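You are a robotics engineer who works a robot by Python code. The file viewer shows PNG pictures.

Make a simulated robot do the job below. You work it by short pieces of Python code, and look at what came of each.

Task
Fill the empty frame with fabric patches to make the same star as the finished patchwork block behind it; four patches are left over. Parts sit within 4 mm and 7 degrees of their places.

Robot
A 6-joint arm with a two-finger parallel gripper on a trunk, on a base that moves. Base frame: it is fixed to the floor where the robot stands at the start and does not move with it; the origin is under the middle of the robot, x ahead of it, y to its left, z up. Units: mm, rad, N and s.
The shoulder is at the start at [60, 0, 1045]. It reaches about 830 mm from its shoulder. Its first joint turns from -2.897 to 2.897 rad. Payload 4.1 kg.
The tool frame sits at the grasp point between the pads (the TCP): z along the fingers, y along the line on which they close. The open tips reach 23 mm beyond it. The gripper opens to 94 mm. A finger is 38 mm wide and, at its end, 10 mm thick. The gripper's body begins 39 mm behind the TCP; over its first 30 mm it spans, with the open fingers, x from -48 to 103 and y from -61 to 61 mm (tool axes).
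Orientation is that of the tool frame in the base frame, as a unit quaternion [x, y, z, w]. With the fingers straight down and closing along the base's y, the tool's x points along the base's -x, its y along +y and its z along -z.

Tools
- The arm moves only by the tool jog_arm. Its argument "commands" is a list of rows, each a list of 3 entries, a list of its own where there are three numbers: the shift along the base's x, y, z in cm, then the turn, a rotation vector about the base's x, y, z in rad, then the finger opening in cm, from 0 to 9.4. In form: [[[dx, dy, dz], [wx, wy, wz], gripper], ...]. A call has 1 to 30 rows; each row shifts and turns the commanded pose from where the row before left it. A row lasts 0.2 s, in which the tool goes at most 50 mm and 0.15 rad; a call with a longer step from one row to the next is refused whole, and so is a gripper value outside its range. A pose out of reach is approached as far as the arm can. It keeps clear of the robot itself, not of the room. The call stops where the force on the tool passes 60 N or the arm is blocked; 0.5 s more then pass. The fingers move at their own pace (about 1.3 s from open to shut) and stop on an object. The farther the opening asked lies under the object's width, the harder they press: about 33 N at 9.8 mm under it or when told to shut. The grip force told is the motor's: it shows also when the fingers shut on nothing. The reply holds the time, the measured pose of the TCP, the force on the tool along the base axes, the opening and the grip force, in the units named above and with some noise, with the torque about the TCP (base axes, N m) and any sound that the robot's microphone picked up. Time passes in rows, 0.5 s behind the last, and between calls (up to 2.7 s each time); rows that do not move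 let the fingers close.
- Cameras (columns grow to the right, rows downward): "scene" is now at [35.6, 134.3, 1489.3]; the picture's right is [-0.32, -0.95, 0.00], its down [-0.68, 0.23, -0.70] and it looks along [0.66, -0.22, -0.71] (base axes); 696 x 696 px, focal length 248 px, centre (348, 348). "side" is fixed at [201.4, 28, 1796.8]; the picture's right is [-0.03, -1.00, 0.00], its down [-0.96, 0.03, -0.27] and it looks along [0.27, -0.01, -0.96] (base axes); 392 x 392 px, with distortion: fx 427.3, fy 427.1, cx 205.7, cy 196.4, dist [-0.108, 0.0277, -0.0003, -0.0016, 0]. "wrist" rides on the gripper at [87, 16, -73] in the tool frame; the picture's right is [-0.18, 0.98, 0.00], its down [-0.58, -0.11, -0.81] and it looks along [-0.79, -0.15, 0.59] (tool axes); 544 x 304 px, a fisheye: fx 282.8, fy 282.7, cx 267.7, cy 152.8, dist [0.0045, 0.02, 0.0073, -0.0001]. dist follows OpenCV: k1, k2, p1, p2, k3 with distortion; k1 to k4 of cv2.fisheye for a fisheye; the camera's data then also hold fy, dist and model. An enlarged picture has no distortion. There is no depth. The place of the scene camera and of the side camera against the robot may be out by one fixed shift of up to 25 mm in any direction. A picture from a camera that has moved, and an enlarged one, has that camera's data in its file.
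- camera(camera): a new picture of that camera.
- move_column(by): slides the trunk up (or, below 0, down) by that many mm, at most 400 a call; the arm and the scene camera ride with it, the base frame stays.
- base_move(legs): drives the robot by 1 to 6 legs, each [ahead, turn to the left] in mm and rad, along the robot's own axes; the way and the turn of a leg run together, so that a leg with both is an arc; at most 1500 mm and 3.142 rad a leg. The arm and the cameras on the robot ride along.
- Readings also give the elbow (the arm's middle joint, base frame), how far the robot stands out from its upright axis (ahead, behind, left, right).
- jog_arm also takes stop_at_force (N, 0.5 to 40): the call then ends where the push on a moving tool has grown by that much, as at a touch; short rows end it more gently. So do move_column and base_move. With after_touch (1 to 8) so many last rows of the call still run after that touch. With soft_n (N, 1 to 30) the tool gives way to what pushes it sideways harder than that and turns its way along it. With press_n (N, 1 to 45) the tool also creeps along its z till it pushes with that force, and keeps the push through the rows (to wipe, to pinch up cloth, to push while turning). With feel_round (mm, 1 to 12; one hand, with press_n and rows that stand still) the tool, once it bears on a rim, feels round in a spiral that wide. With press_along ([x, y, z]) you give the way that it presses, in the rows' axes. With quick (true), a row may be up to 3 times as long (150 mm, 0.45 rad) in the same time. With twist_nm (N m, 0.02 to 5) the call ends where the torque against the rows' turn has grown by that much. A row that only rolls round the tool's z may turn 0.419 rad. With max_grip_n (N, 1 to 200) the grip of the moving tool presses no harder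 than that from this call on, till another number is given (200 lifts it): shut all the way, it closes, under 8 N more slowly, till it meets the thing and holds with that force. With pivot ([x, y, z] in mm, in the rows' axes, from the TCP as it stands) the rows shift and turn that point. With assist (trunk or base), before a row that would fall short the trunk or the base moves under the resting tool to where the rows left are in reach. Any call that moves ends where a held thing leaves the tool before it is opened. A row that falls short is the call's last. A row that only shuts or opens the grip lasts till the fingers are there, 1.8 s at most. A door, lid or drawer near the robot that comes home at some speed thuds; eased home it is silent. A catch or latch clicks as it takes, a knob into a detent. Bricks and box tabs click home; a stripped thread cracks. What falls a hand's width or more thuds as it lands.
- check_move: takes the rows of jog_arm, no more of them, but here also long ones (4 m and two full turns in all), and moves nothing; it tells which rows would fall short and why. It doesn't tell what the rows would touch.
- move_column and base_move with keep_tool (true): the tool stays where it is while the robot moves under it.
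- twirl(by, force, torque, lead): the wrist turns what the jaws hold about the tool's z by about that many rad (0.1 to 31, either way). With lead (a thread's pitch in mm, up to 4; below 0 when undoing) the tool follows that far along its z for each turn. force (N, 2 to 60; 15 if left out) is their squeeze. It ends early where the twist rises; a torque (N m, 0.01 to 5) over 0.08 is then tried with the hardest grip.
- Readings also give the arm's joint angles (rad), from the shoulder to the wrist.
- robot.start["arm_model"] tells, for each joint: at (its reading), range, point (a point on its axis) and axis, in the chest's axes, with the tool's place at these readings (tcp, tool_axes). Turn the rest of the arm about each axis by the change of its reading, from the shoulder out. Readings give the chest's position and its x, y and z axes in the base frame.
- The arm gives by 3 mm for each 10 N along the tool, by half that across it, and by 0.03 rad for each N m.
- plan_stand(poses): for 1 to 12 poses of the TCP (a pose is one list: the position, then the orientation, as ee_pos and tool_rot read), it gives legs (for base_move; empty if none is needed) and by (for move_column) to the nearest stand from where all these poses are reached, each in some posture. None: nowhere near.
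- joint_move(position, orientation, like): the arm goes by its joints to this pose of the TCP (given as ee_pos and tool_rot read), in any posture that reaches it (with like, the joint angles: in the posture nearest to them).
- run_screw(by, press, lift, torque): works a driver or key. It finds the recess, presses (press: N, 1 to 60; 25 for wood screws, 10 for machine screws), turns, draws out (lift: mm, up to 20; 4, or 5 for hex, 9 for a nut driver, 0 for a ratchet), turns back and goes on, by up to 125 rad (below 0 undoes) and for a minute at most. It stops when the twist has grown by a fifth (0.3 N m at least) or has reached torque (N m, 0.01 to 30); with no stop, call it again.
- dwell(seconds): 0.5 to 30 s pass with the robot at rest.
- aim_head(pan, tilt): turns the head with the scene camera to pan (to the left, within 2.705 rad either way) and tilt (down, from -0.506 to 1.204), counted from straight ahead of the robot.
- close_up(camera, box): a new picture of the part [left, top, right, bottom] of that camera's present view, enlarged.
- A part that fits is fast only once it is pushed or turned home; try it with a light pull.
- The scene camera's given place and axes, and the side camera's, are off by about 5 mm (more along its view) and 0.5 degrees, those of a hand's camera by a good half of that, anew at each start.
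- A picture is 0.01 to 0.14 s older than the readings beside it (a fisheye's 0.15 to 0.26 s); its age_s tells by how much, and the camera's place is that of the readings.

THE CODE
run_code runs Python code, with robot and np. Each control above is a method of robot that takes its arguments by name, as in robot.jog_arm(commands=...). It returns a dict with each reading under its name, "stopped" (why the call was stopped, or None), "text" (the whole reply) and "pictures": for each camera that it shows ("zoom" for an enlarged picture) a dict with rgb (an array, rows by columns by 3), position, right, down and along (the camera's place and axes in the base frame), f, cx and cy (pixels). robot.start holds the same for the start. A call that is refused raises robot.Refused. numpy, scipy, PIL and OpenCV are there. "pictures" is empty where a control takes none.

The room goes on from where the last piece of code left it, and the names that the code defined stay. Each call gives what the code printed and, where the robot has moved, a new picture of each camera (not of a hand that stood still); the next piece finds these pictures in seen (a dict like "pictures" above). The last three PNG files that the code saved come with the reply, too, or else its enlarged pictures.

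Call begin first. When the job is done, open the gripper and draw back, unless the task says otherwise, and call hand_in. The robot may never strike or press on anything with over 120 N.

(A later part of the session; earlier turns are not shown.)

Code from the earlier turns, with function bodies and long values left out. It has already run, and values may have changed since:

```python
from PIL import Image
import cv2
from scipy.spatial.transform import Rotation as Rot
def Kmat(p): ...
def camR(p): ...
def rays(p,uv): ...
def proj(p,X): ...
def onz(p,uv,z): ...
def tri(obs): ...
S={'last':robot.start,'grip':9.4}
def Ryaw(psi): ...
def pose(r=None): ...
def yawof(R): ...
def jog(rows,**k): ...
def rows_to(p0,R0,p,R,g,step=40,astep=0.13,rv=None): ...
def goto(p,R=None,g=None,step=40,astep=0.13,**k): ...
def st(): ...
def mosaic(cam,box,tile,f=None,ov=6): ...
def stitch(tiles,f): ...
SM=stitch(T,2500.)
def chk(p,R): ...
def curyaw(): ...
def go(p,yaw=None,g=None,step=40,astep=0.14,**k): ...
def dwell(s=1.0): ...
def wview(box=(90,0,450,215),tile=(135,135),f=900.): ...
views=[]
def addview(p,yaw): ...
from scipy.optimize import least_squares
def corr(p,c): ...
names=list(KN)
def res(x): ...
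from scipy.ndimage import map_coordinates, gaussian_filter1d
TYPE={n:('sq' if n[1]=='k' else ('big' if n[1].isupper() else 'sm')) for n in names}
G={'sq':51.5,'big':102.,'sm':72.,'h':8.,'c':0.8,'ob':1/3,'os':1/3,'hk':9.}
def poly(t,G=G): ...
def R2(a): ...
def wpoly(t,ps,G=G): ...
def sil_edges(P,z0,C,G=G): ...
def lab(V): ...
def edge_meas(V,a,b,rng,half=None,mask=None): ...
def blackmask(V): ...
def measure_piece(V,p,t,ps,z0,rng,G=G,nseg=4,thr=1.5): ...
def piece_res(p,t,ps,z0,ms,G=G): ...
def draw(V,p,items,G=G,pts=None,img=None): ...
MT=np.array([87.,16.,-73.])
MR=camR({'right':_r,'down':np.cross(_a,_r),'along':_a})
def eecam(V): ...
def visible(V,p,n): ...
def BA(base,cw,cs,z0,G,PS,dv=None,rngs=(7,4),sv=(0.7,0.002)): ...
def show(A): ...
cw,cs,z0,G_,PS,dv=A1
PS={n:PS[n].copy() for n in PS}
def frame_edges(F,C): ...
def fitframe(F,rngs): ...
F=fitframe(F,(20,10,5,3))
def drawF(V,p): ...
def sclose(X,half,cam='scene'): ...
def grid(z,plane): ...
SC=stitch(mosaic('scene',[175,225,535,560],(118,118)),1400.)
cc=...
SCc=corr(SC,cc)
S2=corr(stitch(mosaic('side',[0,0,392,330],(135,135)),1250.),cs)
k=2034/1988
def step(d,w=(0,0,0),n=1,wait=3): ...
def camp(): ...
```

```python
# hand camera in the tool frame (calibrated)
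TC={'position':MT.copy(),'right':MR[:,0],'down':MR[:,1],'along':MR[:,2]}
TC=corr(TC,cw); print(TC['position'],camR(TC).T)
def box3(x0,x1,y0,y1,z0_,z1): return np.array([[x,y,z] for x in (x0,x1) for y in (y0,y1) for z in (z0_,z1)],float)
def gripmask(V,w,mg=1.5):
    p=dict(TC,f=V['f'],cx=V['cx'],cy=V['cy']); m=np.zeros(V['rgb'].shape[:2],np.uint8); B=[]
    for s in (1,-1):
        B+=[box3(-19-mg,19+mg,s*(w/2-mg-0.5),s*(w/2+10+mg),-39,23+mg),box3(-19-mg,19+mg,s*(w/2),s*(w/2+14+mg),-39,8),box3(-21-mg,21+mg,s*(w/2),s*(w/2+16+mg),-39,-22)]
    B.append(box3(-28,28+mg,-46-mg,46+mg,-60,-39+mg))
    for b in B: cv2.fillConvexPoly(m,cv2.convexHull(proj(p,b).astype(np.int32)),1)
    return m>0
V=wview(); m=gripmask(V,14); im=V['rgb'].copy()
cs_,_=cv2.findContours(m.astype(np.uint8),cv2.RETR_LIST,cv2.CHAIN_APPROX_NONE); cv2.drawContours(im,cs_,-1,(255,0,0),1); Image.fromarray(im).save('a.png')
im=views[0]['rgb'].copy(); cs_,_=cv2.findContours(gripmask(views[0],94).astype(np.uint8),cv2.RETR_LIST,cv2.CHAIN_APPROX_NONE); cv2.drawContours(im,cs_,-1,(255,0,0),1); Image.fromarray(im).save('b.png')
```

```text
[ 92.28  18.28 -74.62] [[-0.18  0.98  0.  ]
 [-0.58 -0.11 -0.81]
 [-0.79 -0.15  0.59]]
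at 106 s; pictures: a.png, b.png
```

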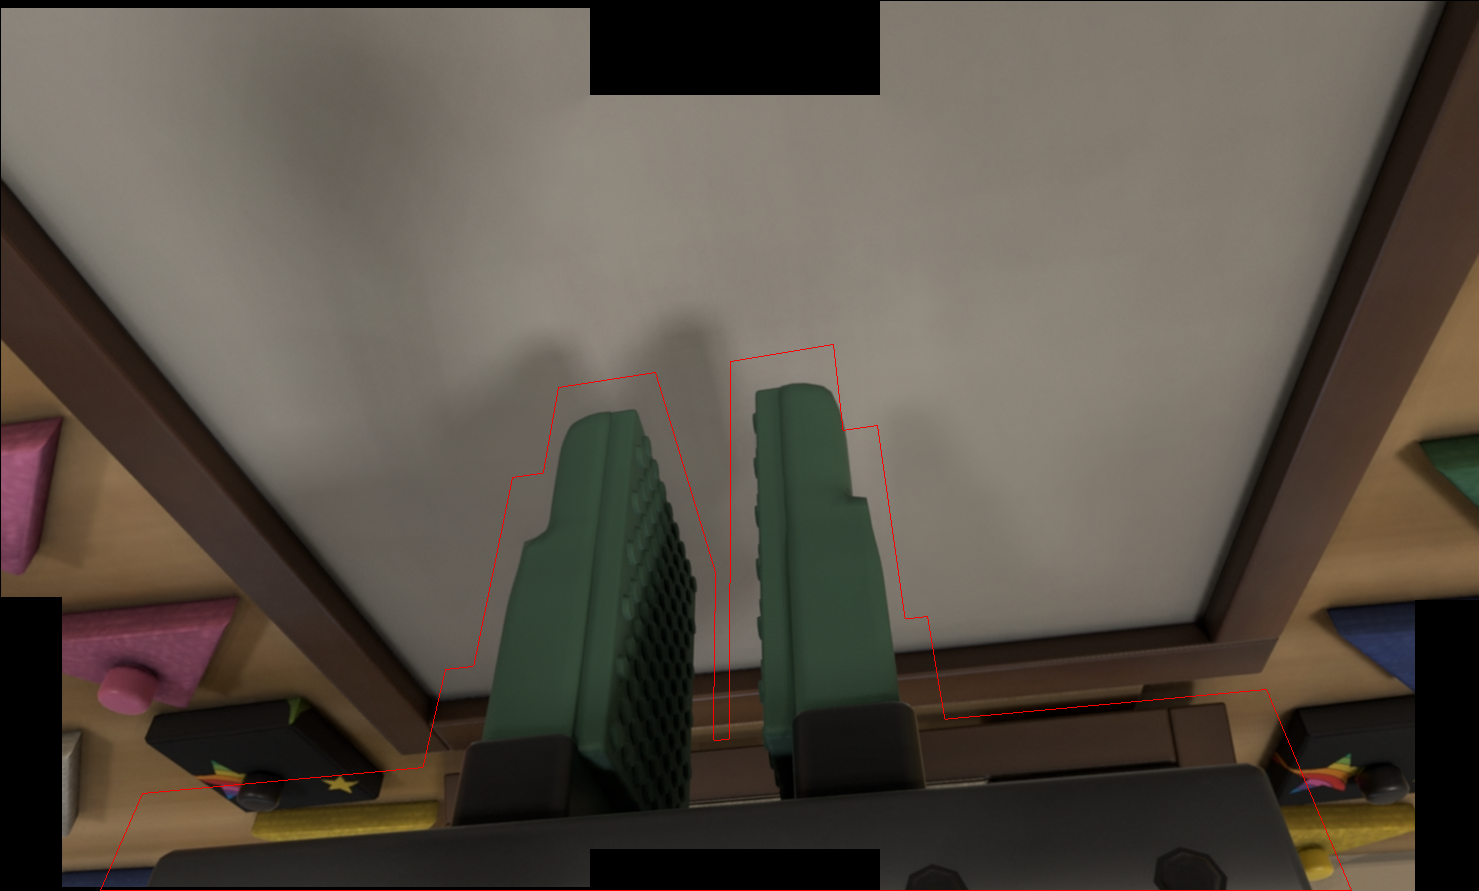

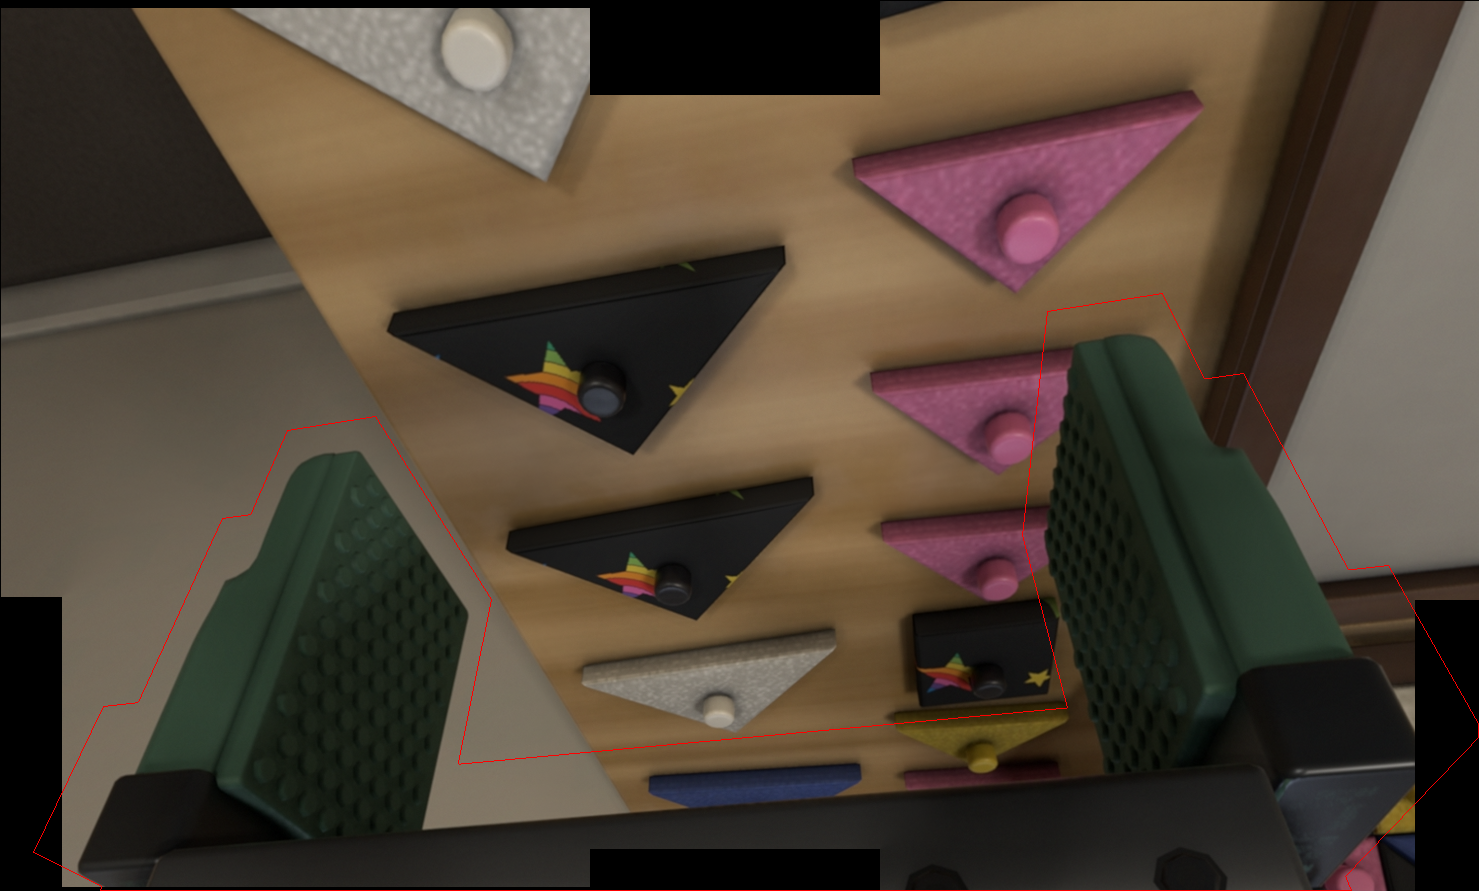

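```python
pt=dict(TC,f=V['f'],cx=V['cx'],cy=V['cy'])
def shifted(dy): return dict(pt,position=pt['position']-[0,dy,0])
print('L near',tri([(shifted(-47.1),(360,452)),(shifted(-7),(637,410))]))
print('R near',tri([(shifted(47.1),(1076,345)),(shifted(7),(757,391))]))
print('L far',tri([(shifted(-47.1),(468,615)),(shifted(-7),(693,580))]))
def gripmask(V,w,mg=1.2):
    p=dict(TC,f=V['f'],cx=V['cx'],cy=V['cy']); m=np.zeros(V['rgb'].shape[:2],np.uint8); B=[]
    for s in (1,-1):
        B+=[box3(-18-mg,17.5+mg,s*(w/2-mg),s*(w/2+10+mg),-39,21.5+mg),box3(-18-mg,17.5+mg,s*(w/2),s*(w/2+13+mg),-39,6),box3(-20-mg,19+mg,s*(w/2),s*(w/2+15+mg),-39,-24)]
    for b in B: cv2.fillConvexPoly(m,cv2.convexHull(proj(p,b).astype(np.int32)),1)
    ref=dict(p,f=views[0]['f'],cx=views[0]['cx'],cy=views[0]['cy'])
    q=np.array([[150,840],[1275,752],[1500,1300],[0,1300]],float); q=(q-[ref['cx'],ref['cy']])/ref['f']*V['f']+[V['cx'],V['cy']]
    cv2.fillConvexPoly(m,q.astype(np.int32),1)
    return m>0
ZB={n:z0 for n in names}   # bottom height of each patch
def toolcam(V,p,R):
    M=R.as_matrix()@camR(TC); return dict(V,position=p+R.apply(TC['position']),right=M[:,0],down=M[:,1],along=M[:,2])
def world_segs(p,skip=(),only=None):
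    "silhouette segments of the known world"
    segs=[]
    for i,(a,b) in enumerate(frame_edges(F,p['position'])):
        ts=np.linspace(0.04,0.96,15)
        segs+=[('F%d'%i,a+ts[j]*(b-a),a+ts[j+1]*(b-a),4 if i<4 else 2.5) for j in range(14)]
    for n in names:
        if n in skip or np.linalg.norm(PS[n][:2]-p['position'][:2])>330: continue
        for i,(a,b,nn,kind) in enumerate(sil_edges(wpoly(TYPE[n],PS[n]),ZB[n],p['position'])):
            ts=np.linspace(0.1,0.9,4)
            segs+=[(n,a+ts[j]*(b-a),a+ts[j+1]*(b-a),2.5) for j in range(3)]
    return segs
def seg_meas(V,p,segs,rng,mask):
    M=[]
    for nm,a,b,thr in segs:
        if min((a-p['position'])@p['along'],(b-p['position'])@p['along'])<40: continue
        u=proj(p,[a,b])
        if np.linalg.norm(u[1]-u[0])<6: continue
        m=edge_meas(V,u[0],u[1],rng,mask=mask)
        if m is not None and m[1]>thr: M.append((nm,a,b,m[0]))
    return M
def seg_res(p,A,B,Q):
    u=proj(p,A);v=proj(p,B);d=v-u
    return ((Q-u)[:,0]*d[:,1]-(Q-u)[:,1]*d[:,0])/np.linalg.norm(d,axis=1)
def localize(V,p0,R0,skip=(),rngs=(16,8,4),mask=None,segf=None,sp=2.,sr=0.004):
    mask=(gripmask(V,V['w'])|blackmask(V)) if mask is None else mask
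    x=np.zeros(6); cam=lambda x: toolcam(V,p0+x[:3],Rot.from_rotvec(x[3:])*R0)
    for rng in rngs:
        p=cam(x); M=seg_meas(V,p,(segf or world_segs)(p,skip),rng,mask)
        A,B,Q=[np.array([m[k] for m in M]) for k in (1,2,3)]
        s=least_squares(lambda x:np.r_[seg_res(cam(x),A,B,Q)/0.7,x[:3]/sp,x[3:]/sr],x,loss='cauchy' if rng<10 else 'soft_l1',x_scale=[1,1,1,.005,.005,.005]); x=s.x
    r=s.fun[:-6]*0.7; cov=np.linalg.inv(s.jac.T@s.jac)
    V['loc']=dict(p=p0+x[:3],R=Rot.from_rotvec(x[3:])*R0,M=M,r=r,sd=np.sqrt(np.diag(cov)),cam=cam(x),x=x)
    return V['loc']
def pl(L): print('  loc',L['p'],'yaw %.2f'%np.degrees(yawof(L['R'])),'tilt',np.degrees(L['R'].as_matrix()[:2,2]),'n',len(L['r']),'in',int((abs(L['r'])<1.5).sum()),'med %.2f'%np.median(abs(L['r'])),'sd',L['sd'][:3])
def look(**k):
    V=wview(); localize(V,*V['ee'],**k); return V
pl(look()['loc']); 
for d in [(0.7,0,0),(0.7,0,0),(-0.7,0,0),(-0.7,0,0),(0,0.7,0),(0,0.7,0),(0,-0.7,0),(0,-0.7,0),(0,0,-10),(0,0,10)]:
    step(d,wait=4); print(d,pose()[0],end=''); pl(look()['loc'])
```

```text
L near (array([17.37, -1.19, 21.41]), [0.0, 0.0])
R near (array([17.26,  1.01, 21.58]), [0.1, 0.1])
L far (array([-19.75,  -1.58,  21.87]), [0.7, 0.7])
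  loc [464.95  40.54 858.52] yaw 0.19 tilt [-0.13  0.11] n 45 in 44 med 0.12 sd [0.19 0.19 0.08]
(0.7, 0, 0) [465.7  40.3 857.6]  loc [464.95  40.52 858.51] yaw 0.19 tilt [-0.13  0.11] n 46 in 45 med 0.13 sd [0.17 0.16 0.07]
(0.7, 0, 0) [466.6  39.8 858.9]  loc [465.88  40.23 858.41] yaw 0.20 tilt [-0.12  0.11] n 47 in 46 med 0.13 sd [0.16 0.14 0.06]
(-0.7, 0, 0) [466.   39.7 858.3]  loc [465.53  41.07 858.28] yaw 0.20 tilt [-0.12  0.12] n 47 in 46 med 0.14 sd [0.16 0.14 0.06]
(-0.7, 0, 0) [466.   41.2 858.4]  loc [464.6   41.44 858.17] yaw 0.20 tilt [-0.12  0.11] n 49 in 48 med 0.14 sd [0.16 0.14 0.06]
(0, 0.7, 0) [464.8  41.  857.5]  loc [464.6   41.47 857.08] yaw 0.20 tilt [-0.11  0.12] n 49 in 48 med 0.14 sd [0.15 0.12 0.05]
(0, 0.7, 0) [465.2  41.3 857.8]  loc [464.97  42.51 857.  ] yaw 0.19 tilt [-0.13  0.11] n 45 in 44 med 0.15 sd [0.19 0.19 0.08]
(0, -0.7, 0) [465.2  41.3 857.8]  loc [464.96  42.49 857.01] yaw 0.20 tilt [-0.11  0.12] n 47 in 46 med 0.15 sd [0.16 0.14 0.06]
(0, -0.7, 0) [465.4  41.2 857.2]  loc [464.67  41.6  856.96] yaw 0.19 tilt [-0.11  0.11] n 48 in 47 med 0.15 sd [0.16 0.14 0.06]
(0, 0, -10) [465.1  40.4 847.6]  loc [463.26  41.95 848.19] yaw 0.25 tilt [0.2  0.58] n 24 in 22 med 0.17 sd [0.25 0.33 0.22]
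(0, 0, 10) [464.6  41.6 858.6]  loc [464.38  43.83 858.35] yaw -0.07 tilt [-0.27  0.19] n 34 in 25 med 0.36 sd [0.25 0.32 0.2 ]
at 117 s; pictures: scene, wrist, side, 338_zoom.png, 339_zoom.png, 340_zoom.png
```

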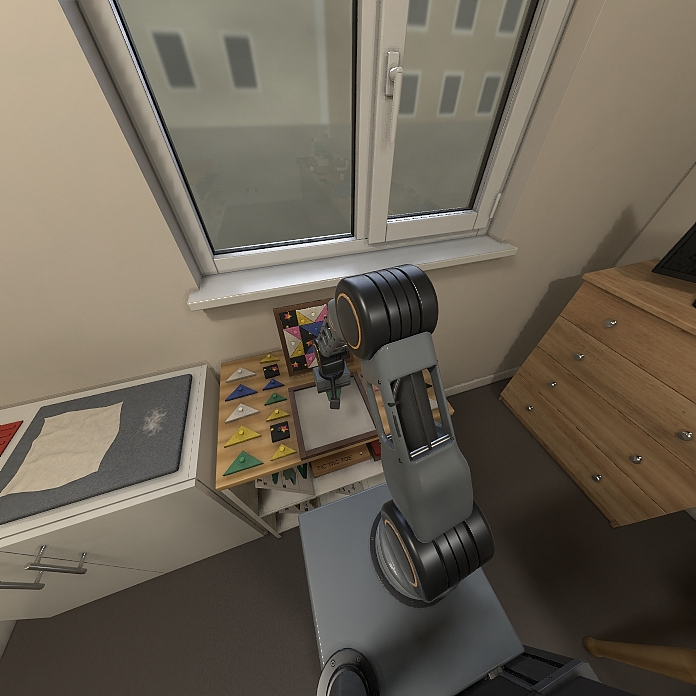

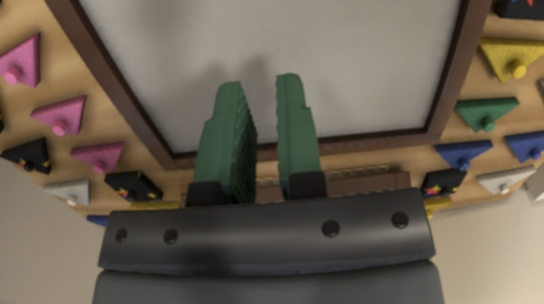

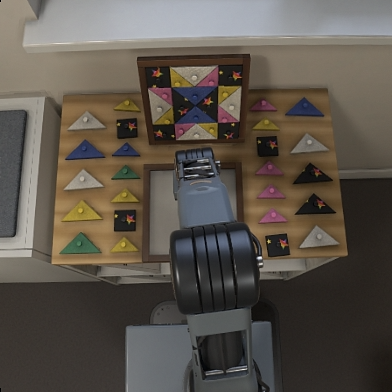

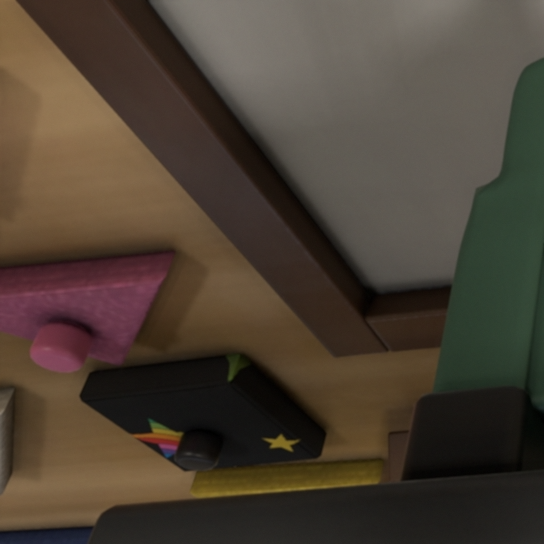

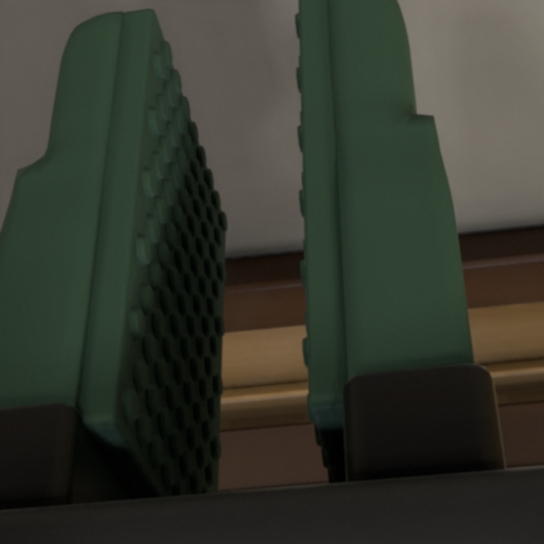

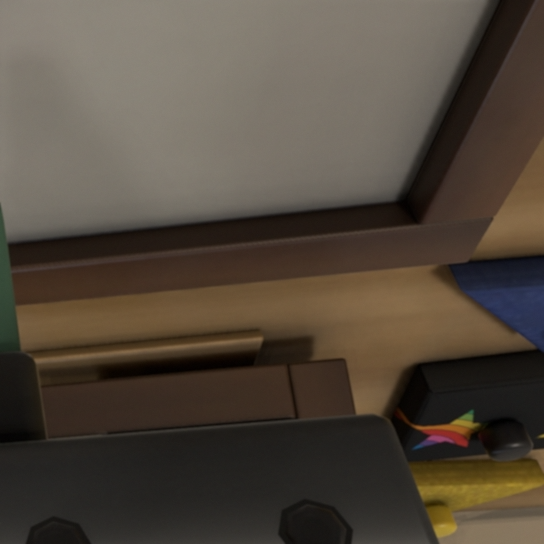

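```python
print(S['last']['text'])
go([440,0,960],0); go([330,-430,1065],0); dwell(1.0)
def side_mosaic(box=(40,80,356,272)):
    M=corr(stitch(mosaic('side',list(box),(66,66)),2500.),cs); M['mask']=blackmask(M); return M
SM2=side_mosaic()
Image.fromarray(draw(SM2,SM2,[(TYPE[n],PS[n],z0) for n in names],img=drawF(SM2,SM2))).save('a.png')
```

```text
clock: 117.3
ee_pos: [464.6, 41.6, 858.6]
tool_rot: [-0.002, 1.0, 0.002, -0.001]
contact_force: [-1.1, 0.6, 0.3]
mean force: [-0.02, -0.19, 0.24]
wrist_torque: [0.01, 0.01, -0.03]
width: 14.0
grasp_force: 0.0
joint angles: [-0.101, 0.536, 0.0, 2.018, 0.007, 0.588, 0.093]
elbow: [252.3, 19.5, 1296.4]
joints allow a turn about the tool's z of: [2.793, -2.967]
trunk travel left (down, up): [-475.0, 115.0]
robot x, y, heading: [0.4, -3.1, -0.002]
stands out: [513.0, 255.0, 272.0, 268.0]
chest position: [-0.4, -0.1, 1045.9]
chest axes: [[1.0, 0.0, 0.0], [0.0, 1.0, -0.0001], [0.0, 0.0001, 1.0]]
head pan, tilt: [-0.325, 0.794]
at 122 s; pictures: scene, wrist, side, a.png
```

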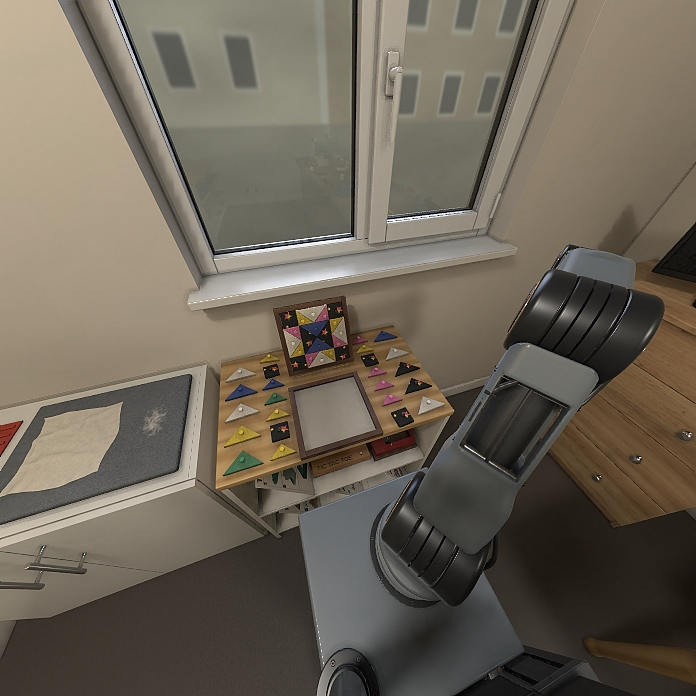

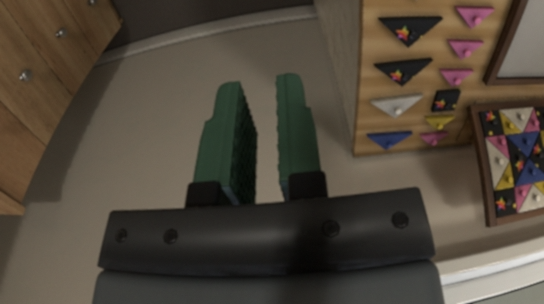

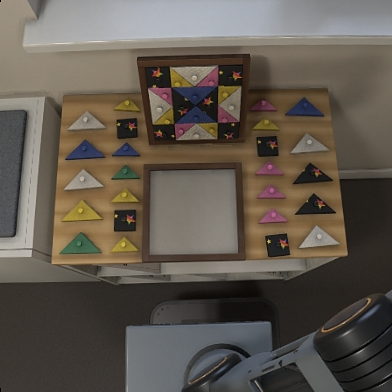

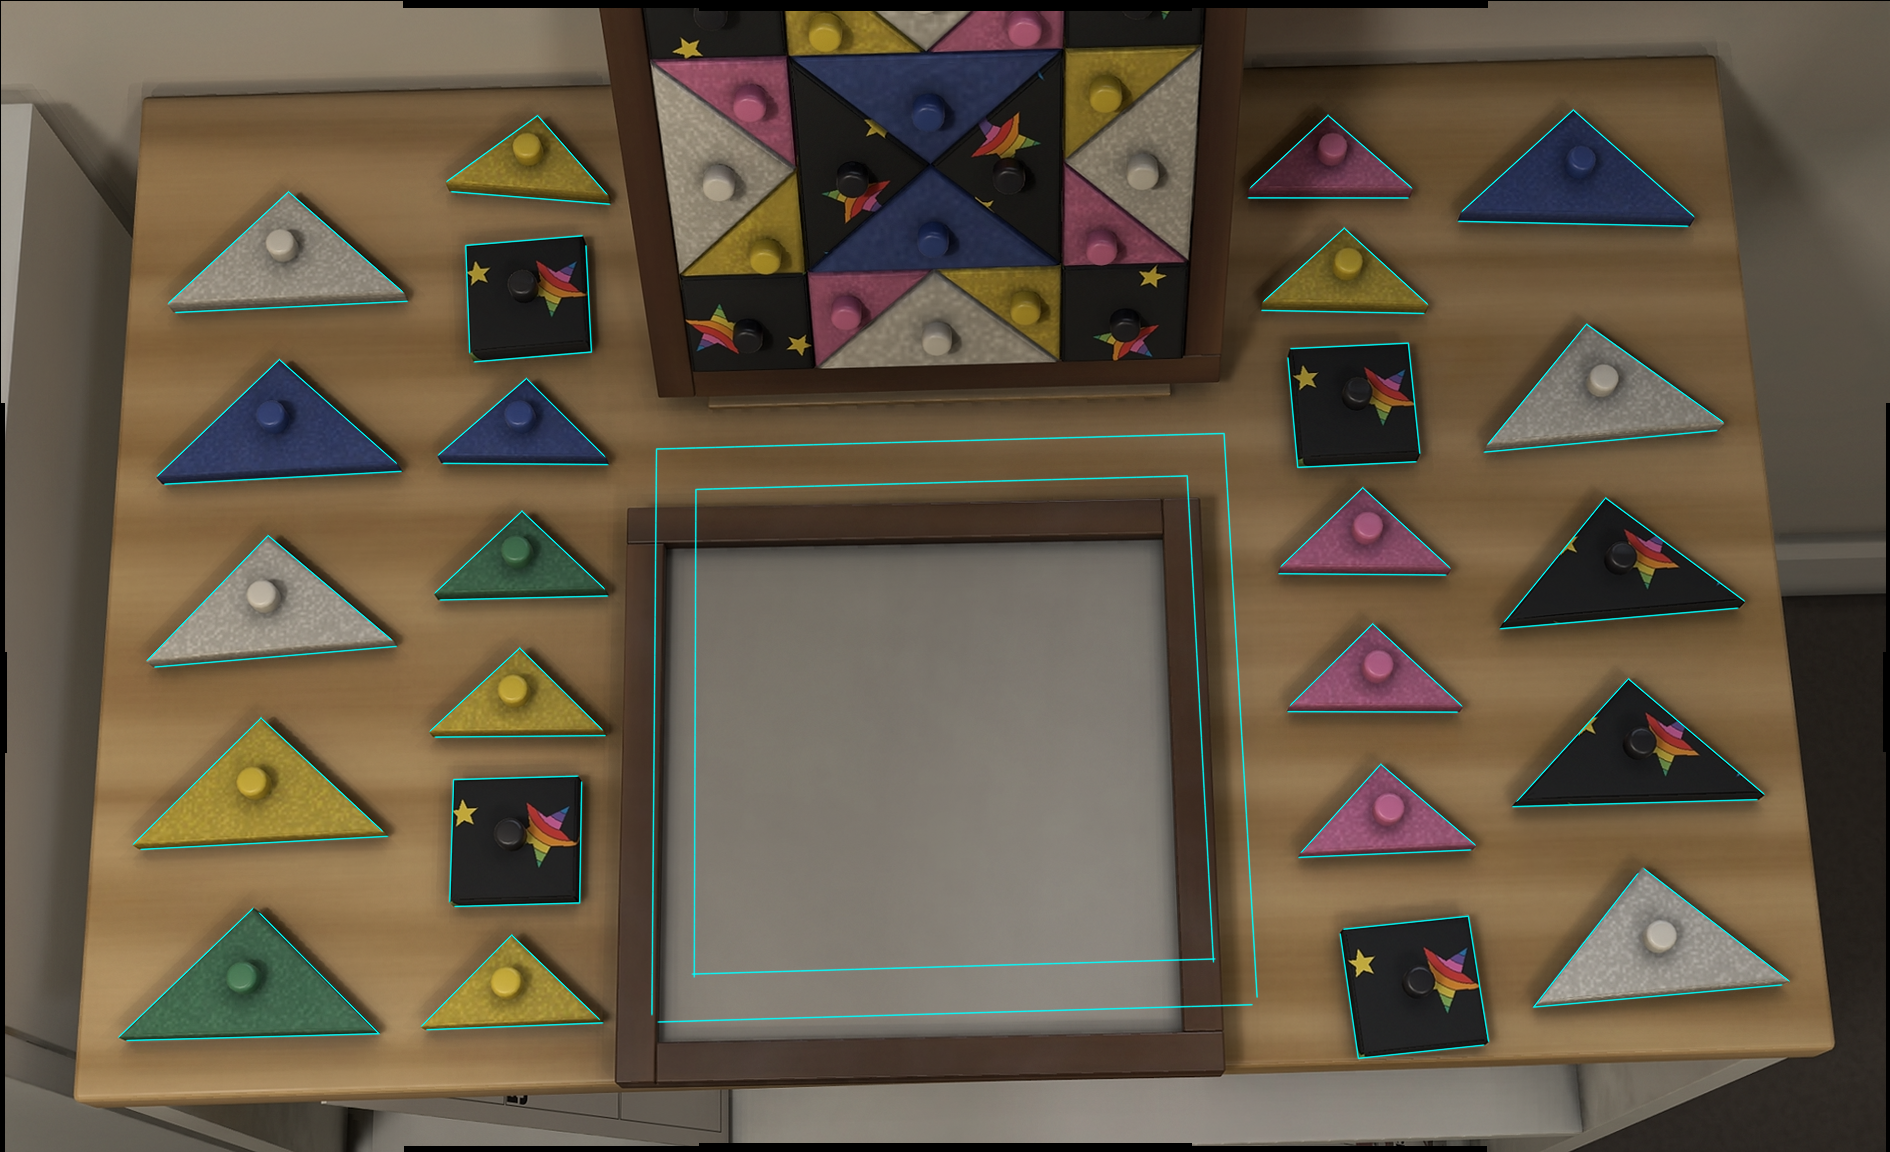

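```python
F_old=F.copy()
def fit_frame_side(M,F0,rngs=(10,4,2.5),outer_only=False):
    Fx=F0.copy()
    for rng in rngs:
        ms=[]
        for i,(a,b) in enumerate(frame_edges(Fx,M['position'])):
            if outer_only and i<4: continue
            if i==6: continue
            ts=np.linspace(0.1,0.9,9); uv=proj(M,a+ts[:,None]*(b-a))
            for j in range(8):
                m=edge_meas(M,uv[j],uv[j+1],rng,mask=M['mask'])
                if m is not None and m[1]>2: ms.append((i,m[0]))
        I=[m[0] for m in ms];Q=np.array([m[1] for m in ms])
        def res(x):
            E=np.array(frame_edges(np.r_[x,F0[3:]],M['position'])); return seg_res(M,E[I,0],E[I,1],Q)
        s=least_squares(res,Fx[:3],loss='cauchy',f_scale=0.7,x_scale=[1,1,.01]); Fx[:3]=s.x
    return Fx,len(ms),np.median(abs(s.fun))
for oo in (False,True):
    f0=fit_frame_side(SM,F_old,outer_only=oo); print('old',f0[0][:2],np.degrees(f0[0][2]),f0[1:])
    Fi=F_old.copy(); Fi[:3]=[440,53,-0.008]
    f1=fit_frame_side(SM2,Fi,outer_only=oo); print('new',f1[0][:2],np.degrees(f1[0][2]),f1[1:])
FB=F_old[:3]-f0[0][:3]
F=f1[0].copy(); F[:3]+=FB; print(F,np.degrees(F[2]))
PS0={n:PS[n].copy() for n in names}; SMc=corr(SM,cs)
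def patch(M,ps,z,U):
    X=np.c_[U@R2(ps[2]).T+ps[:2],np.full(len(U),z)]; uv=proj(M,X)
    if 'hp' not in M:
        g=np.log(M['rgb'].astype(np.float32).mean(2)+15); M['hp']=cv2.GaussianBlur(g,(0,0),0.8)-cv2.GaussianBlur(g,(0,0),2.5)
    return map_coordinates(M['hp'],[uv[:,1],uv[:,0]],order=1)
def interior(t,inset=3.2,rk=11.5):
    g=np.arange(-52,52,0.5); U=np.stack(np.meshgrid(g,g),-1).reshape(-1,2); P=poly(t); ok=np.hypot(*U.T)>rk
    for i in range(len(P)):
        e=P[(i+1)%len(P)]-P[i]; n=np.array([e[1],-e[0]])/np.linalg.norm(e); ok&=(U-P[i])@n<-inset
    return U[ok]
UI={t:interior(t) for t in ('sq','big','sm')}
from scipy.optimize import minimize
def tex_fit(M,n,ps,zb,rad=2.5):
    U=UI[TYPE[n]]; T=patch(SMc,PS0[n],z0+G['h'],U); T=(T-T.mean())/T.std()
    def sc(x):
        v=patch(M,np.r_[x[:2],np.radians(x[2])],zb+G['h'],U); return -np.mean(T*(v-v.mean()))/v.std()
    x0=np.r_[ps[:2],np.degrees(ps[2])]; g=np.arange(-rad,rad+.01,0.5)
    C=[x0+[a,b,c] for a in g for b in g for c in (-2,-1,0,1,2)]; x=min(C,key=sc)
    s=minimize(sc,x,method='Nelder-Mead',options=dict(initial_simplex=np.r_[[x],x+np.diag([.3,.3,.6])],xatol=0.01,fatol=1e-5))
    return np.r_[s.x[:2],np.radians(s.x[2])],-s.fun
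for n in ['Ly1','LB','RK1','Rk2','Rp2','LW1']:
    q,c=tex_fit(SM2,n,PS[n]+[0.7,-0.6,0.01],z0); print(n,q[:2]-PS[n][:2],np.degrees(q[2]-PS[n][2]),c)
a_,w_,s1,s2,c_=78.2,82.8,67.9,37.1,31.0
SLOT={'kFR':(a_,-a_,0),'kFL':(a_,a_,90),'kNL':(-a_,a_,180),'kNR':(-a_,-a_,-90),
'wF':(w_,0,180),'wN':(-w_,0,0),'wL':(0,w_,-90),'wR':(0,-w_,90),
'yF':(s1,s2,135),'pF':(s1,-s2,-135),'pL':(s2,s1,-45),'yL':(-s2,s1,-135),'yR':(s2,-s1,45),'pR':(-s2,-s1,135),'pN':(-s1,s2,45),'yN':(-s1,-s2,-45),
'bF':(c_,0,180),'bN':(-c_,0,0),'KL':(0,c_,-90),'KR':(0,-c_,90)}
STYPE={s:{'k':'sq','w':'big','y':'sm','p':'sm','b':'big','K':'big'}[s[0]] for s in SLOT}
def slotpose(s,off=(0,0)):
    x,y,t=SLOT[s]; return np.r_[F[:2]+R2(F[2])@(np.array([x,y])+off),F[2]+np.radians(t)]
im=SM2['rgb'].copy(); COL={'k':(20,20,20),'K':(20,20,20),'w':(220,220,210),'y':(200,170,30),'p':(200,80,140),'b':(40,60,140)}
for s in SLOT:
    P=wpoly(STYPE[s],slotpose(s)); cv2.fillPoly(im,[(proj(SM2,np.c_[P,np.full(len(P),800.)])*16).astype(np.int32)],COL[s[0]],cv2.LINE_AA,4)
Image.fromarray(im[:,500:1400]).save('a.png')
```

```text
old [471.67  36.39] -0.09975823166319056 (32, np.float64(0.4338199372420435))
new [440.08  52.71] -0.5952325953751736 (56, np.float64(0.3715024315057134))
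old [396.46  38.84] -0.13307679905951642 (7, np.float64(0.028012920893086404))
new [440.27  52.78] -0.5751610800158969 (24, np.float64(0.5257559570261492))
[511.32  53.69  -0.01 208.46 240.19 793.3  800.69] -0.4558507996280308
Ly1 [-0.  0.] 0.009512209289706168 0.9936785101890564
LB [-0. -0.] -0.006233862745015949 0.9804210066795349
RK1 [-0. -0.] 0.0006821267598291469 0.997305154800415
Rk2 [-0.  0.] -0.0008620203126303528 0.9977298378944397
Rp2 [ 0. -0.] 0.00875209975241732 0.9908996224403381
LW1 [ 0. -0.] -0.013436612470938226 0.9967172145843506
at 122 s; pictures: a.png
```

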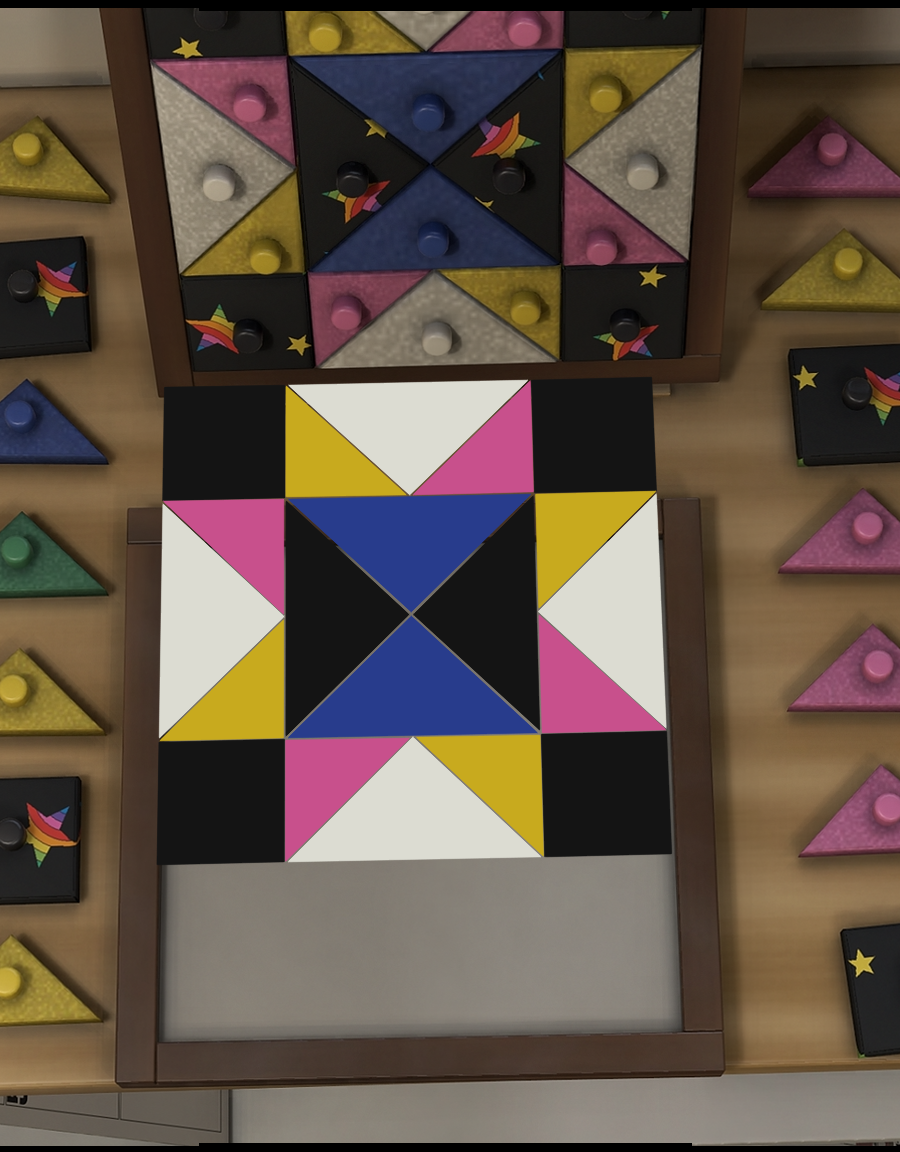

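```python
f0=fit_frame_side(SMc,F_old); FB=F_old[:3]-f0[0][:3]; print('bias',FB,f0[1:])
f1=fit_frame_side(SM2,Fi); F=f1[0].copy(); F[:3]+=FB; print(F,np.degrees(F[2]))
# ---- pose bookkeeping: last visual fix + commanded steps
EST={'p':pose()[0],'R':pose()[1]}
def jog(rows,**k):
    r=robot.jog_arm(commands=rows,**k); S['last']=r; S['grip']=rows[-1][2]
    for row in rows:
        EST['p']=EST['p']+10*np.array(row[0]); EST['R']=Rot.from_rotvec(row[1])*EST['R']
    if r['stopped']:
        print('STOPPED',r['stopped']); EST['p'],EST['R']=pose()
    return r
def uyaw(R):
    q=S['last']['joint angles']; y0=-(q[0]+q[6]); y=yawof(R); return y+2*np.pi*np.round((y0-y)/(2*np.pi))
def move(p=None,yaw=None,R=None,g=None,stp=40,astep=0.14,wait=2,**k):
    "from the estimated pose; yaw (deg, unwrapped) picks the way round, R gives the exact orientation"
    p0,R0=EST['p'],EST['R']; y0=uyaw(R0); g=S['grip'] if g is None else g
    p=p0 if p is None else np.array(p,float)
    if R is None: R=R0 if yaw is None else Ryaw(np.radians(yaw))
    y=yawof(R); ref=y0 if yaw is None else np.radians(yaw); y+=2*np.pi*np.round((ref-y)/(2*np.pi))
    E0=(Ryaw(y0).inv()*R0).as_rotvec(); E1=(Ryaw(y).inv()*R).as_rotvec(); d=p-p0
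    n=int(max(1,np.ceil(np.linalg.norm(d)/stp),np.ceil((abs(y-y0)+np.linalg.norm(E1-E0))/astep)))
    Rs=[Ryaw(y0+(y-y0)*i/n)*Rot.from_rotvec(E0+(E1-E0)*i/n) for i in range(n+1)]
    rows=[[list(map(float,d/n/10)),list(map(float,(Rs[i+1]*Rs[i].inv()).as_rotvec())),float(g)] for i in range(n)]+[[[0,0,0],[0,0,0],float(g)]]*wait
    while rows:
        r=jog(rows[:30],**k); rows=rows[30:]
        if r['stopped']: break
    if wait>=2 and np.linalg.norm(pose()[0]-EST['p'])>7: print('EST off',pose()[0]-EST['p']); EST['p'],EST['R']=pose()
    return r
HELD={'n':None}
def prisms(skip):
    out=[]; oc=np.array([[np.cos(a),np.sin(a)] for a in np.arange(8)*np.pi/4])*7
    for n in names:
        if n in skip: continue
        out+=[(n,wpoly(TYPE[n],PS[n]),ZB[n],ZB[n]+G['h']),('knob',oc+PS[n][:2],ZB[n]+G['h'],ZB[n]+G['h']+G['hk'])]
    for k in range(4):
        P=np.array([[F[3],-F[4]],[F[4],-F[4]],[F[4],F[4]],[F[3],F[4]]])/2@R2(F[2]+k*np.pi/2).T+F[:2]; out.append(('F',P,z0,F[6]))
    return out
def occluded(C,X,own,PR,grow=0.25):
    occ=np.zeros(len(X),bool); D=X-C
    for nm,P,zb,zt in PR:
        e=np.roll(P,-1,0)-P; n=np.c_[e[:,1],-e[:,0]]/np.linalg.norm(e,axis=1)[:,None]
        N=np.r_[np.c_[n,np.zeros(len(n))],[[0,0,1],[0,0,-1]]]; d=np.r_[(n*P).sum(1)+grow,zt-(0.0 if nm in('knob','F') else 0.5),-zb]
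        a=D@N.T; b=d-N@C
        with np.errstate(all='ignore'): t=b/a
        t0=np.where(a<0,t,0).max(1); t1=np.minimum(np.where(a>0,t,1).min(1),1)
        hit=t0<t1
        if nm=='F': hit&=(1-t0)*np.linalg.norm(D,axis=1)>2.5
        else: hit&=own!=nm
        occ|=hit
    return occ
def inframe(n): return ZB[n]>z0+5
def make_segs(which):
    def f(p,skip):
        segs=world_segs(p,skip)
        if which=='frame': segs=[s for s in segs if s[0][0]=='F' or inframe(s[0])]
        if which=='loose': segs=[s for s in segs if not(s[0][0]=='F' or inframe(s[0]))]
        own=np.array([s[0] for s in segs]); A=np.array([s[1] for s in segs]); B=np.array([s[2] for s in segs]); PR=prisms(skip)
        occ=np.zeros(len(segs),bool)
        for X in (A,B,(A+B)/2): occ|=occluded(p['position'],X,own,PR)
        return [s for s,o in zip(segs,occ) if not o]
    return f
def heldmask(V,dil=9):
    m=np.zeros(V['rgb'].shape[:2],np.uint8)
    if HELD['n']:
        p=toolcam(V,HELD['p'],HELD['R']); P=poly(TYPE[HELD['n']]); X=np.r_[np.c_[P,np.zeros(len(P))],np.c_[P,np.full(len(P),G['h'])],box3(-6,6,-6,6,11,20)]
        cv2.fillConvexPoly(m,cv2.convexHull(proj(p,X).astype(np.int32)),1); m=cv2.dilate(m,np.ones((dil,dil)))
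    return m>0
def fix(which='all',V=None,rngs=(16,8,4),skip=(),quiet=False):
    V=wview() if V is None else V
    skip=tuple(skip)+((HELD['n'],) if HELD['n'] else ())
    mask=gripmask(V,V['w'])|blackmask(V)|heldmask(V)
    L=localize(V,EST['p'],EST['R'],skip=skip,rngs=rngs,mask=mask,segf=make_segs(which),sp=1.5,sr=0.003)
    if not quiet: print('  est',EST['p'],'read',pose()[0]); pl(L)
    EST['p'],EST['R']=L['p'],L['R']; return V
def dbg(V,fn,key='loc'):
    im=V['rgb'].copy(); L=V[key]
    for (nm,a,b,q),r in zip(L['M'],L['r']):
        u=(proj(L['cam'],[a,b])*16).astype(int); cv2.line(im,tuple(u[0].tolist()),tuple(u[1].tolist()),(0,255,255),1,cv2.LINE_AA,4)
        cv2.circle(im,tuple((q*16).astype(int).tolist()),48,(0,255,0) if abs(r)<1.5 else (255,0,0),-1,cv2.LINE_AA,4)
    Image.fromarray(im).save(fn)
ZG=G['h']+22+1.2   # TCP height over a patch's bottom when gripping
move([400,-250,950],0,g=2.6)
n='Rk1'
move([PS[n][0]-40,PS[n][1],z0+ZG+50],0)
move(np.r_[PS[n][:2],z0+ZG+22],0,wait=5)
V=fix('loose',rngs=(25,12,6,4)); dbg(V,'a.png')
```

```text
bias [-0.07 -0.01 -0.  ] (51, np.float64(0.5852999575422744))
[440.02  52.71  -0.01 208.46 240.19 793.3  800.69] -0.5996299547500711
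  est [ 604.62 -138.26  838.06] read [ 605.6 -135.2  838.3]
  loc [ 605.38 -135.13  837.1 ] yaw 0.34 tilt [0.48 0.02] n 17 in 13 med 0.21 sd [0.16 0.12 0.38]
at 127 s; pictures: scene, wrist, side, a.png
```

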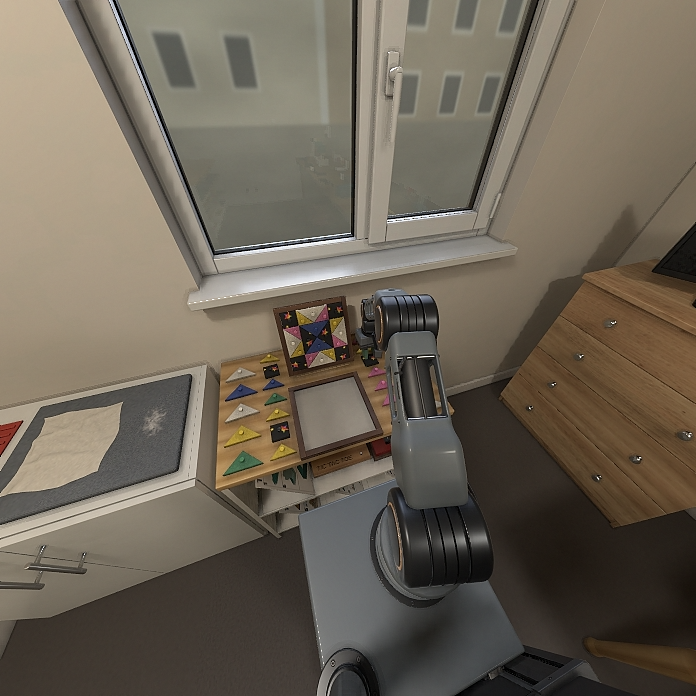

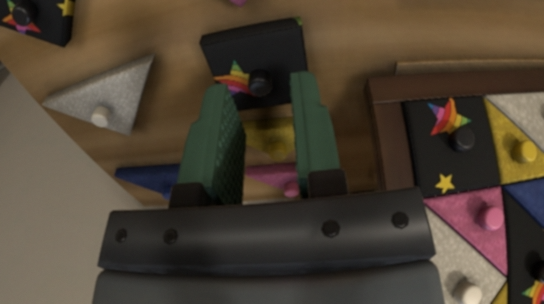

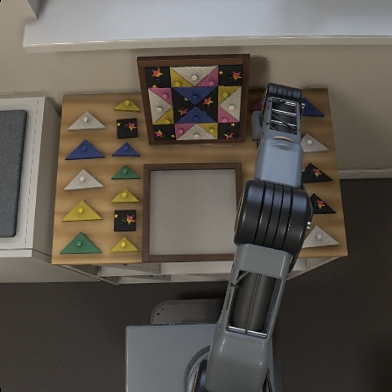

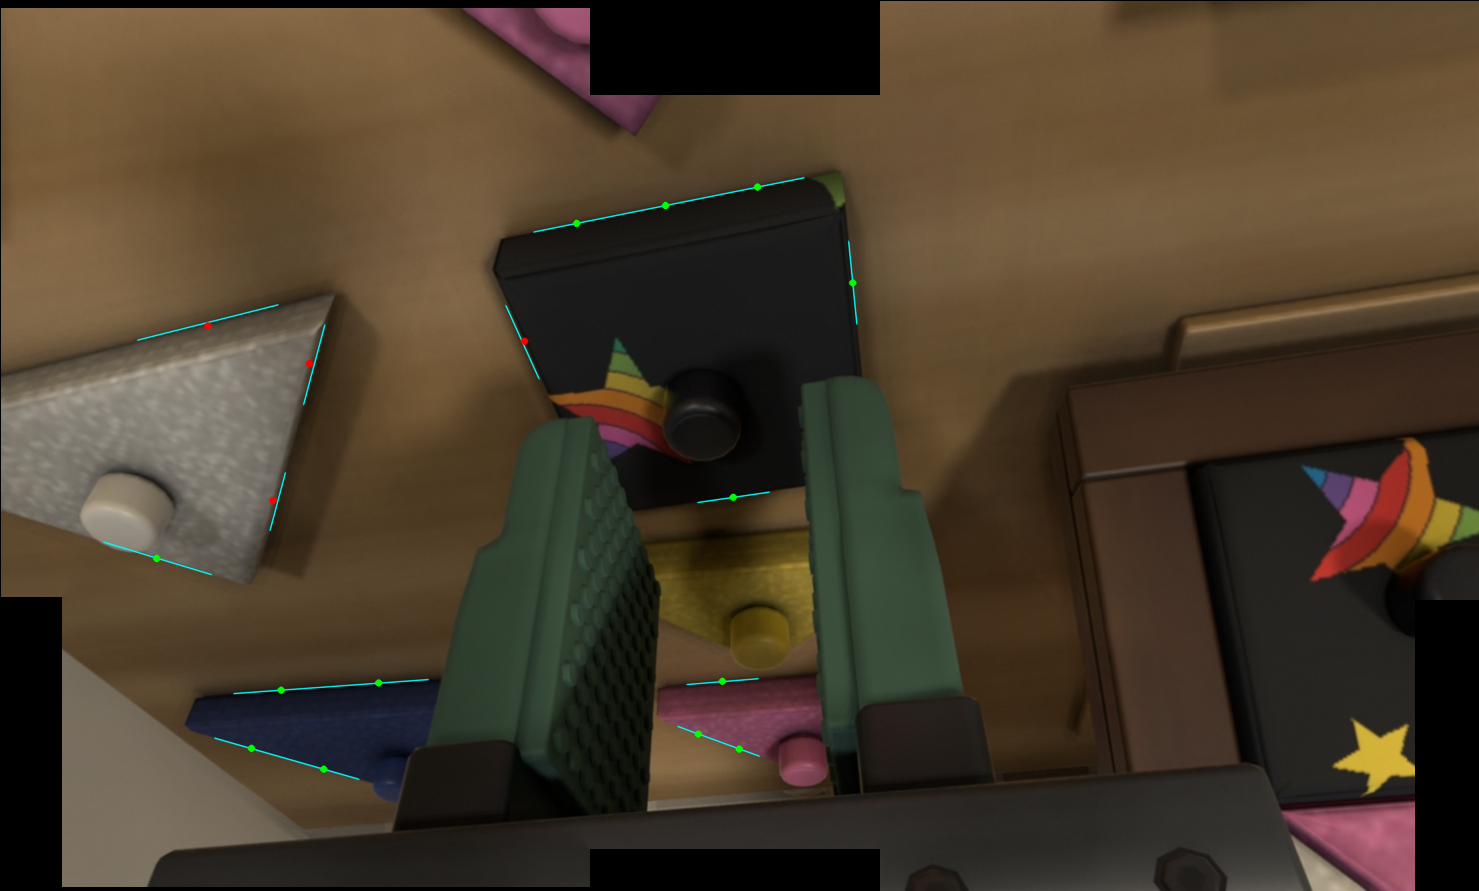

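```python
def piece_segs(nm,t,ps,zb,C,ln=6.5):
    out=[]
    for a,b,nn,kind in sil_edges(wpoly(t,ps),zb,C):
        L=np.linalg.norm(b-a); m=3.5 if t=='sq' else 5.5; k=int((L-2*m)/ln); ts=np.linspace(m/L,1-m/L,k+1)
        out+=[(nm,a+ts[j]*(b-a),a+ts[j+1]*(b-a),2.0) for j in range(k)]
    return out
def world_segs(p,skip=()):
    segs=[]
    for i,(a,b) in enumerate(frame_edges(F,p['position'])):
        ts=np.linspace(0.025,0.975,27)
        segs+=[('F%d'%i,a+ts[j]*(b-a),a+ts[j+1]*(b-a),3 if i<4 else 2.0) for j in range(26)]
    for n in names:
        d=np.linalg.norm(PS[n][:2]-p['position'][:2])
        if n in skip or d>330: continue
        segs+=piece_segs(n,TYPE[n],PS[n],ZB[n],p['position'],6.5 if d<170 else 12)
    return segs
def fix(which='all',V=None,rngs=(16,8,4),skip=(),quiet=False):
    V=wview() if V is None else V
    skip=tuple(skip)+((HELD['n'],) if HELD['n'] else ())
    mask=gripmask(V,V['w'])|blackmask(V)|heldmask(V)
    pr,Rr=V['ee']
    L=localize(V,(EST['p']+pr)/2,Rr,skip=skip,rngs=rngs,mask=mask,segf=make_segs(which),sp=1.2,sr=0.0015)
    if not quiet: print('  est',EST['p'],'read',pr,'yaw %.2f'%np.degrees(yawof(Rr)),np.degrees(Rr.as_matrix()[:2,2])); pl(L)
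    EST['p'],EST['R']=L['p'],L['R']; return V
V=fix('loose',V=V)
move(np.r_[PS[n][:2],z0+ZG+10],0,wait=5)
V=fix('loose'); dbg(V,'a.png')
move(np.r_[PS[n][:2],z0+ZG],0,wait=5,stop_at_force=4)
V=fix('loose'); dbg(V,'b.png'); st()
```

```text
est [ 605.38 -135.13  837.1 ] read [ 605.6 -135.2  838.3] yaw 0.23 [0.23 0.12]
  loc [ 605.35 -135.15  837.18] yaw 0.40 tilt [0.46 0.06] n 46 in 34 med 0.21 sd [0.11 0.08 0.19]
  est [ 604.62 -138.26  826.06] read [ 605.6 -138.5  826.6] yaw -0.34 [-0.46  0.23]
  loc [ 605.03 -139.41  826.24] yaw -0.13 tilt [-0.03  0.21] n 42 in 29 med 0.24 sd [0.11 0.07 0.19]
  est [ 604.62 -138.26  816.06] read [ 605.5 -138.8  817. ] yaw -0.34 [-0.46 -0.23]
  loc [ 605.6  -138.47  815.65] yaw 0.30 tilt [0.37 0.26] n 33 in 30 med 0.17 sd [0.2  0.14 0.35]
t 130.0 p [ 605.5 -138.8  817. ] yaw -0.34 z [-0.008, -0.004, -1.0] F [-0.5, 0.0, -0.2] w 26.2 gf 0.1 q [0.246, 1.004, 0.0, 1.262, -0.009, 0.885, -0.236]
at 130 s; pictures: scene, wrist, side, a.png, b.png
```

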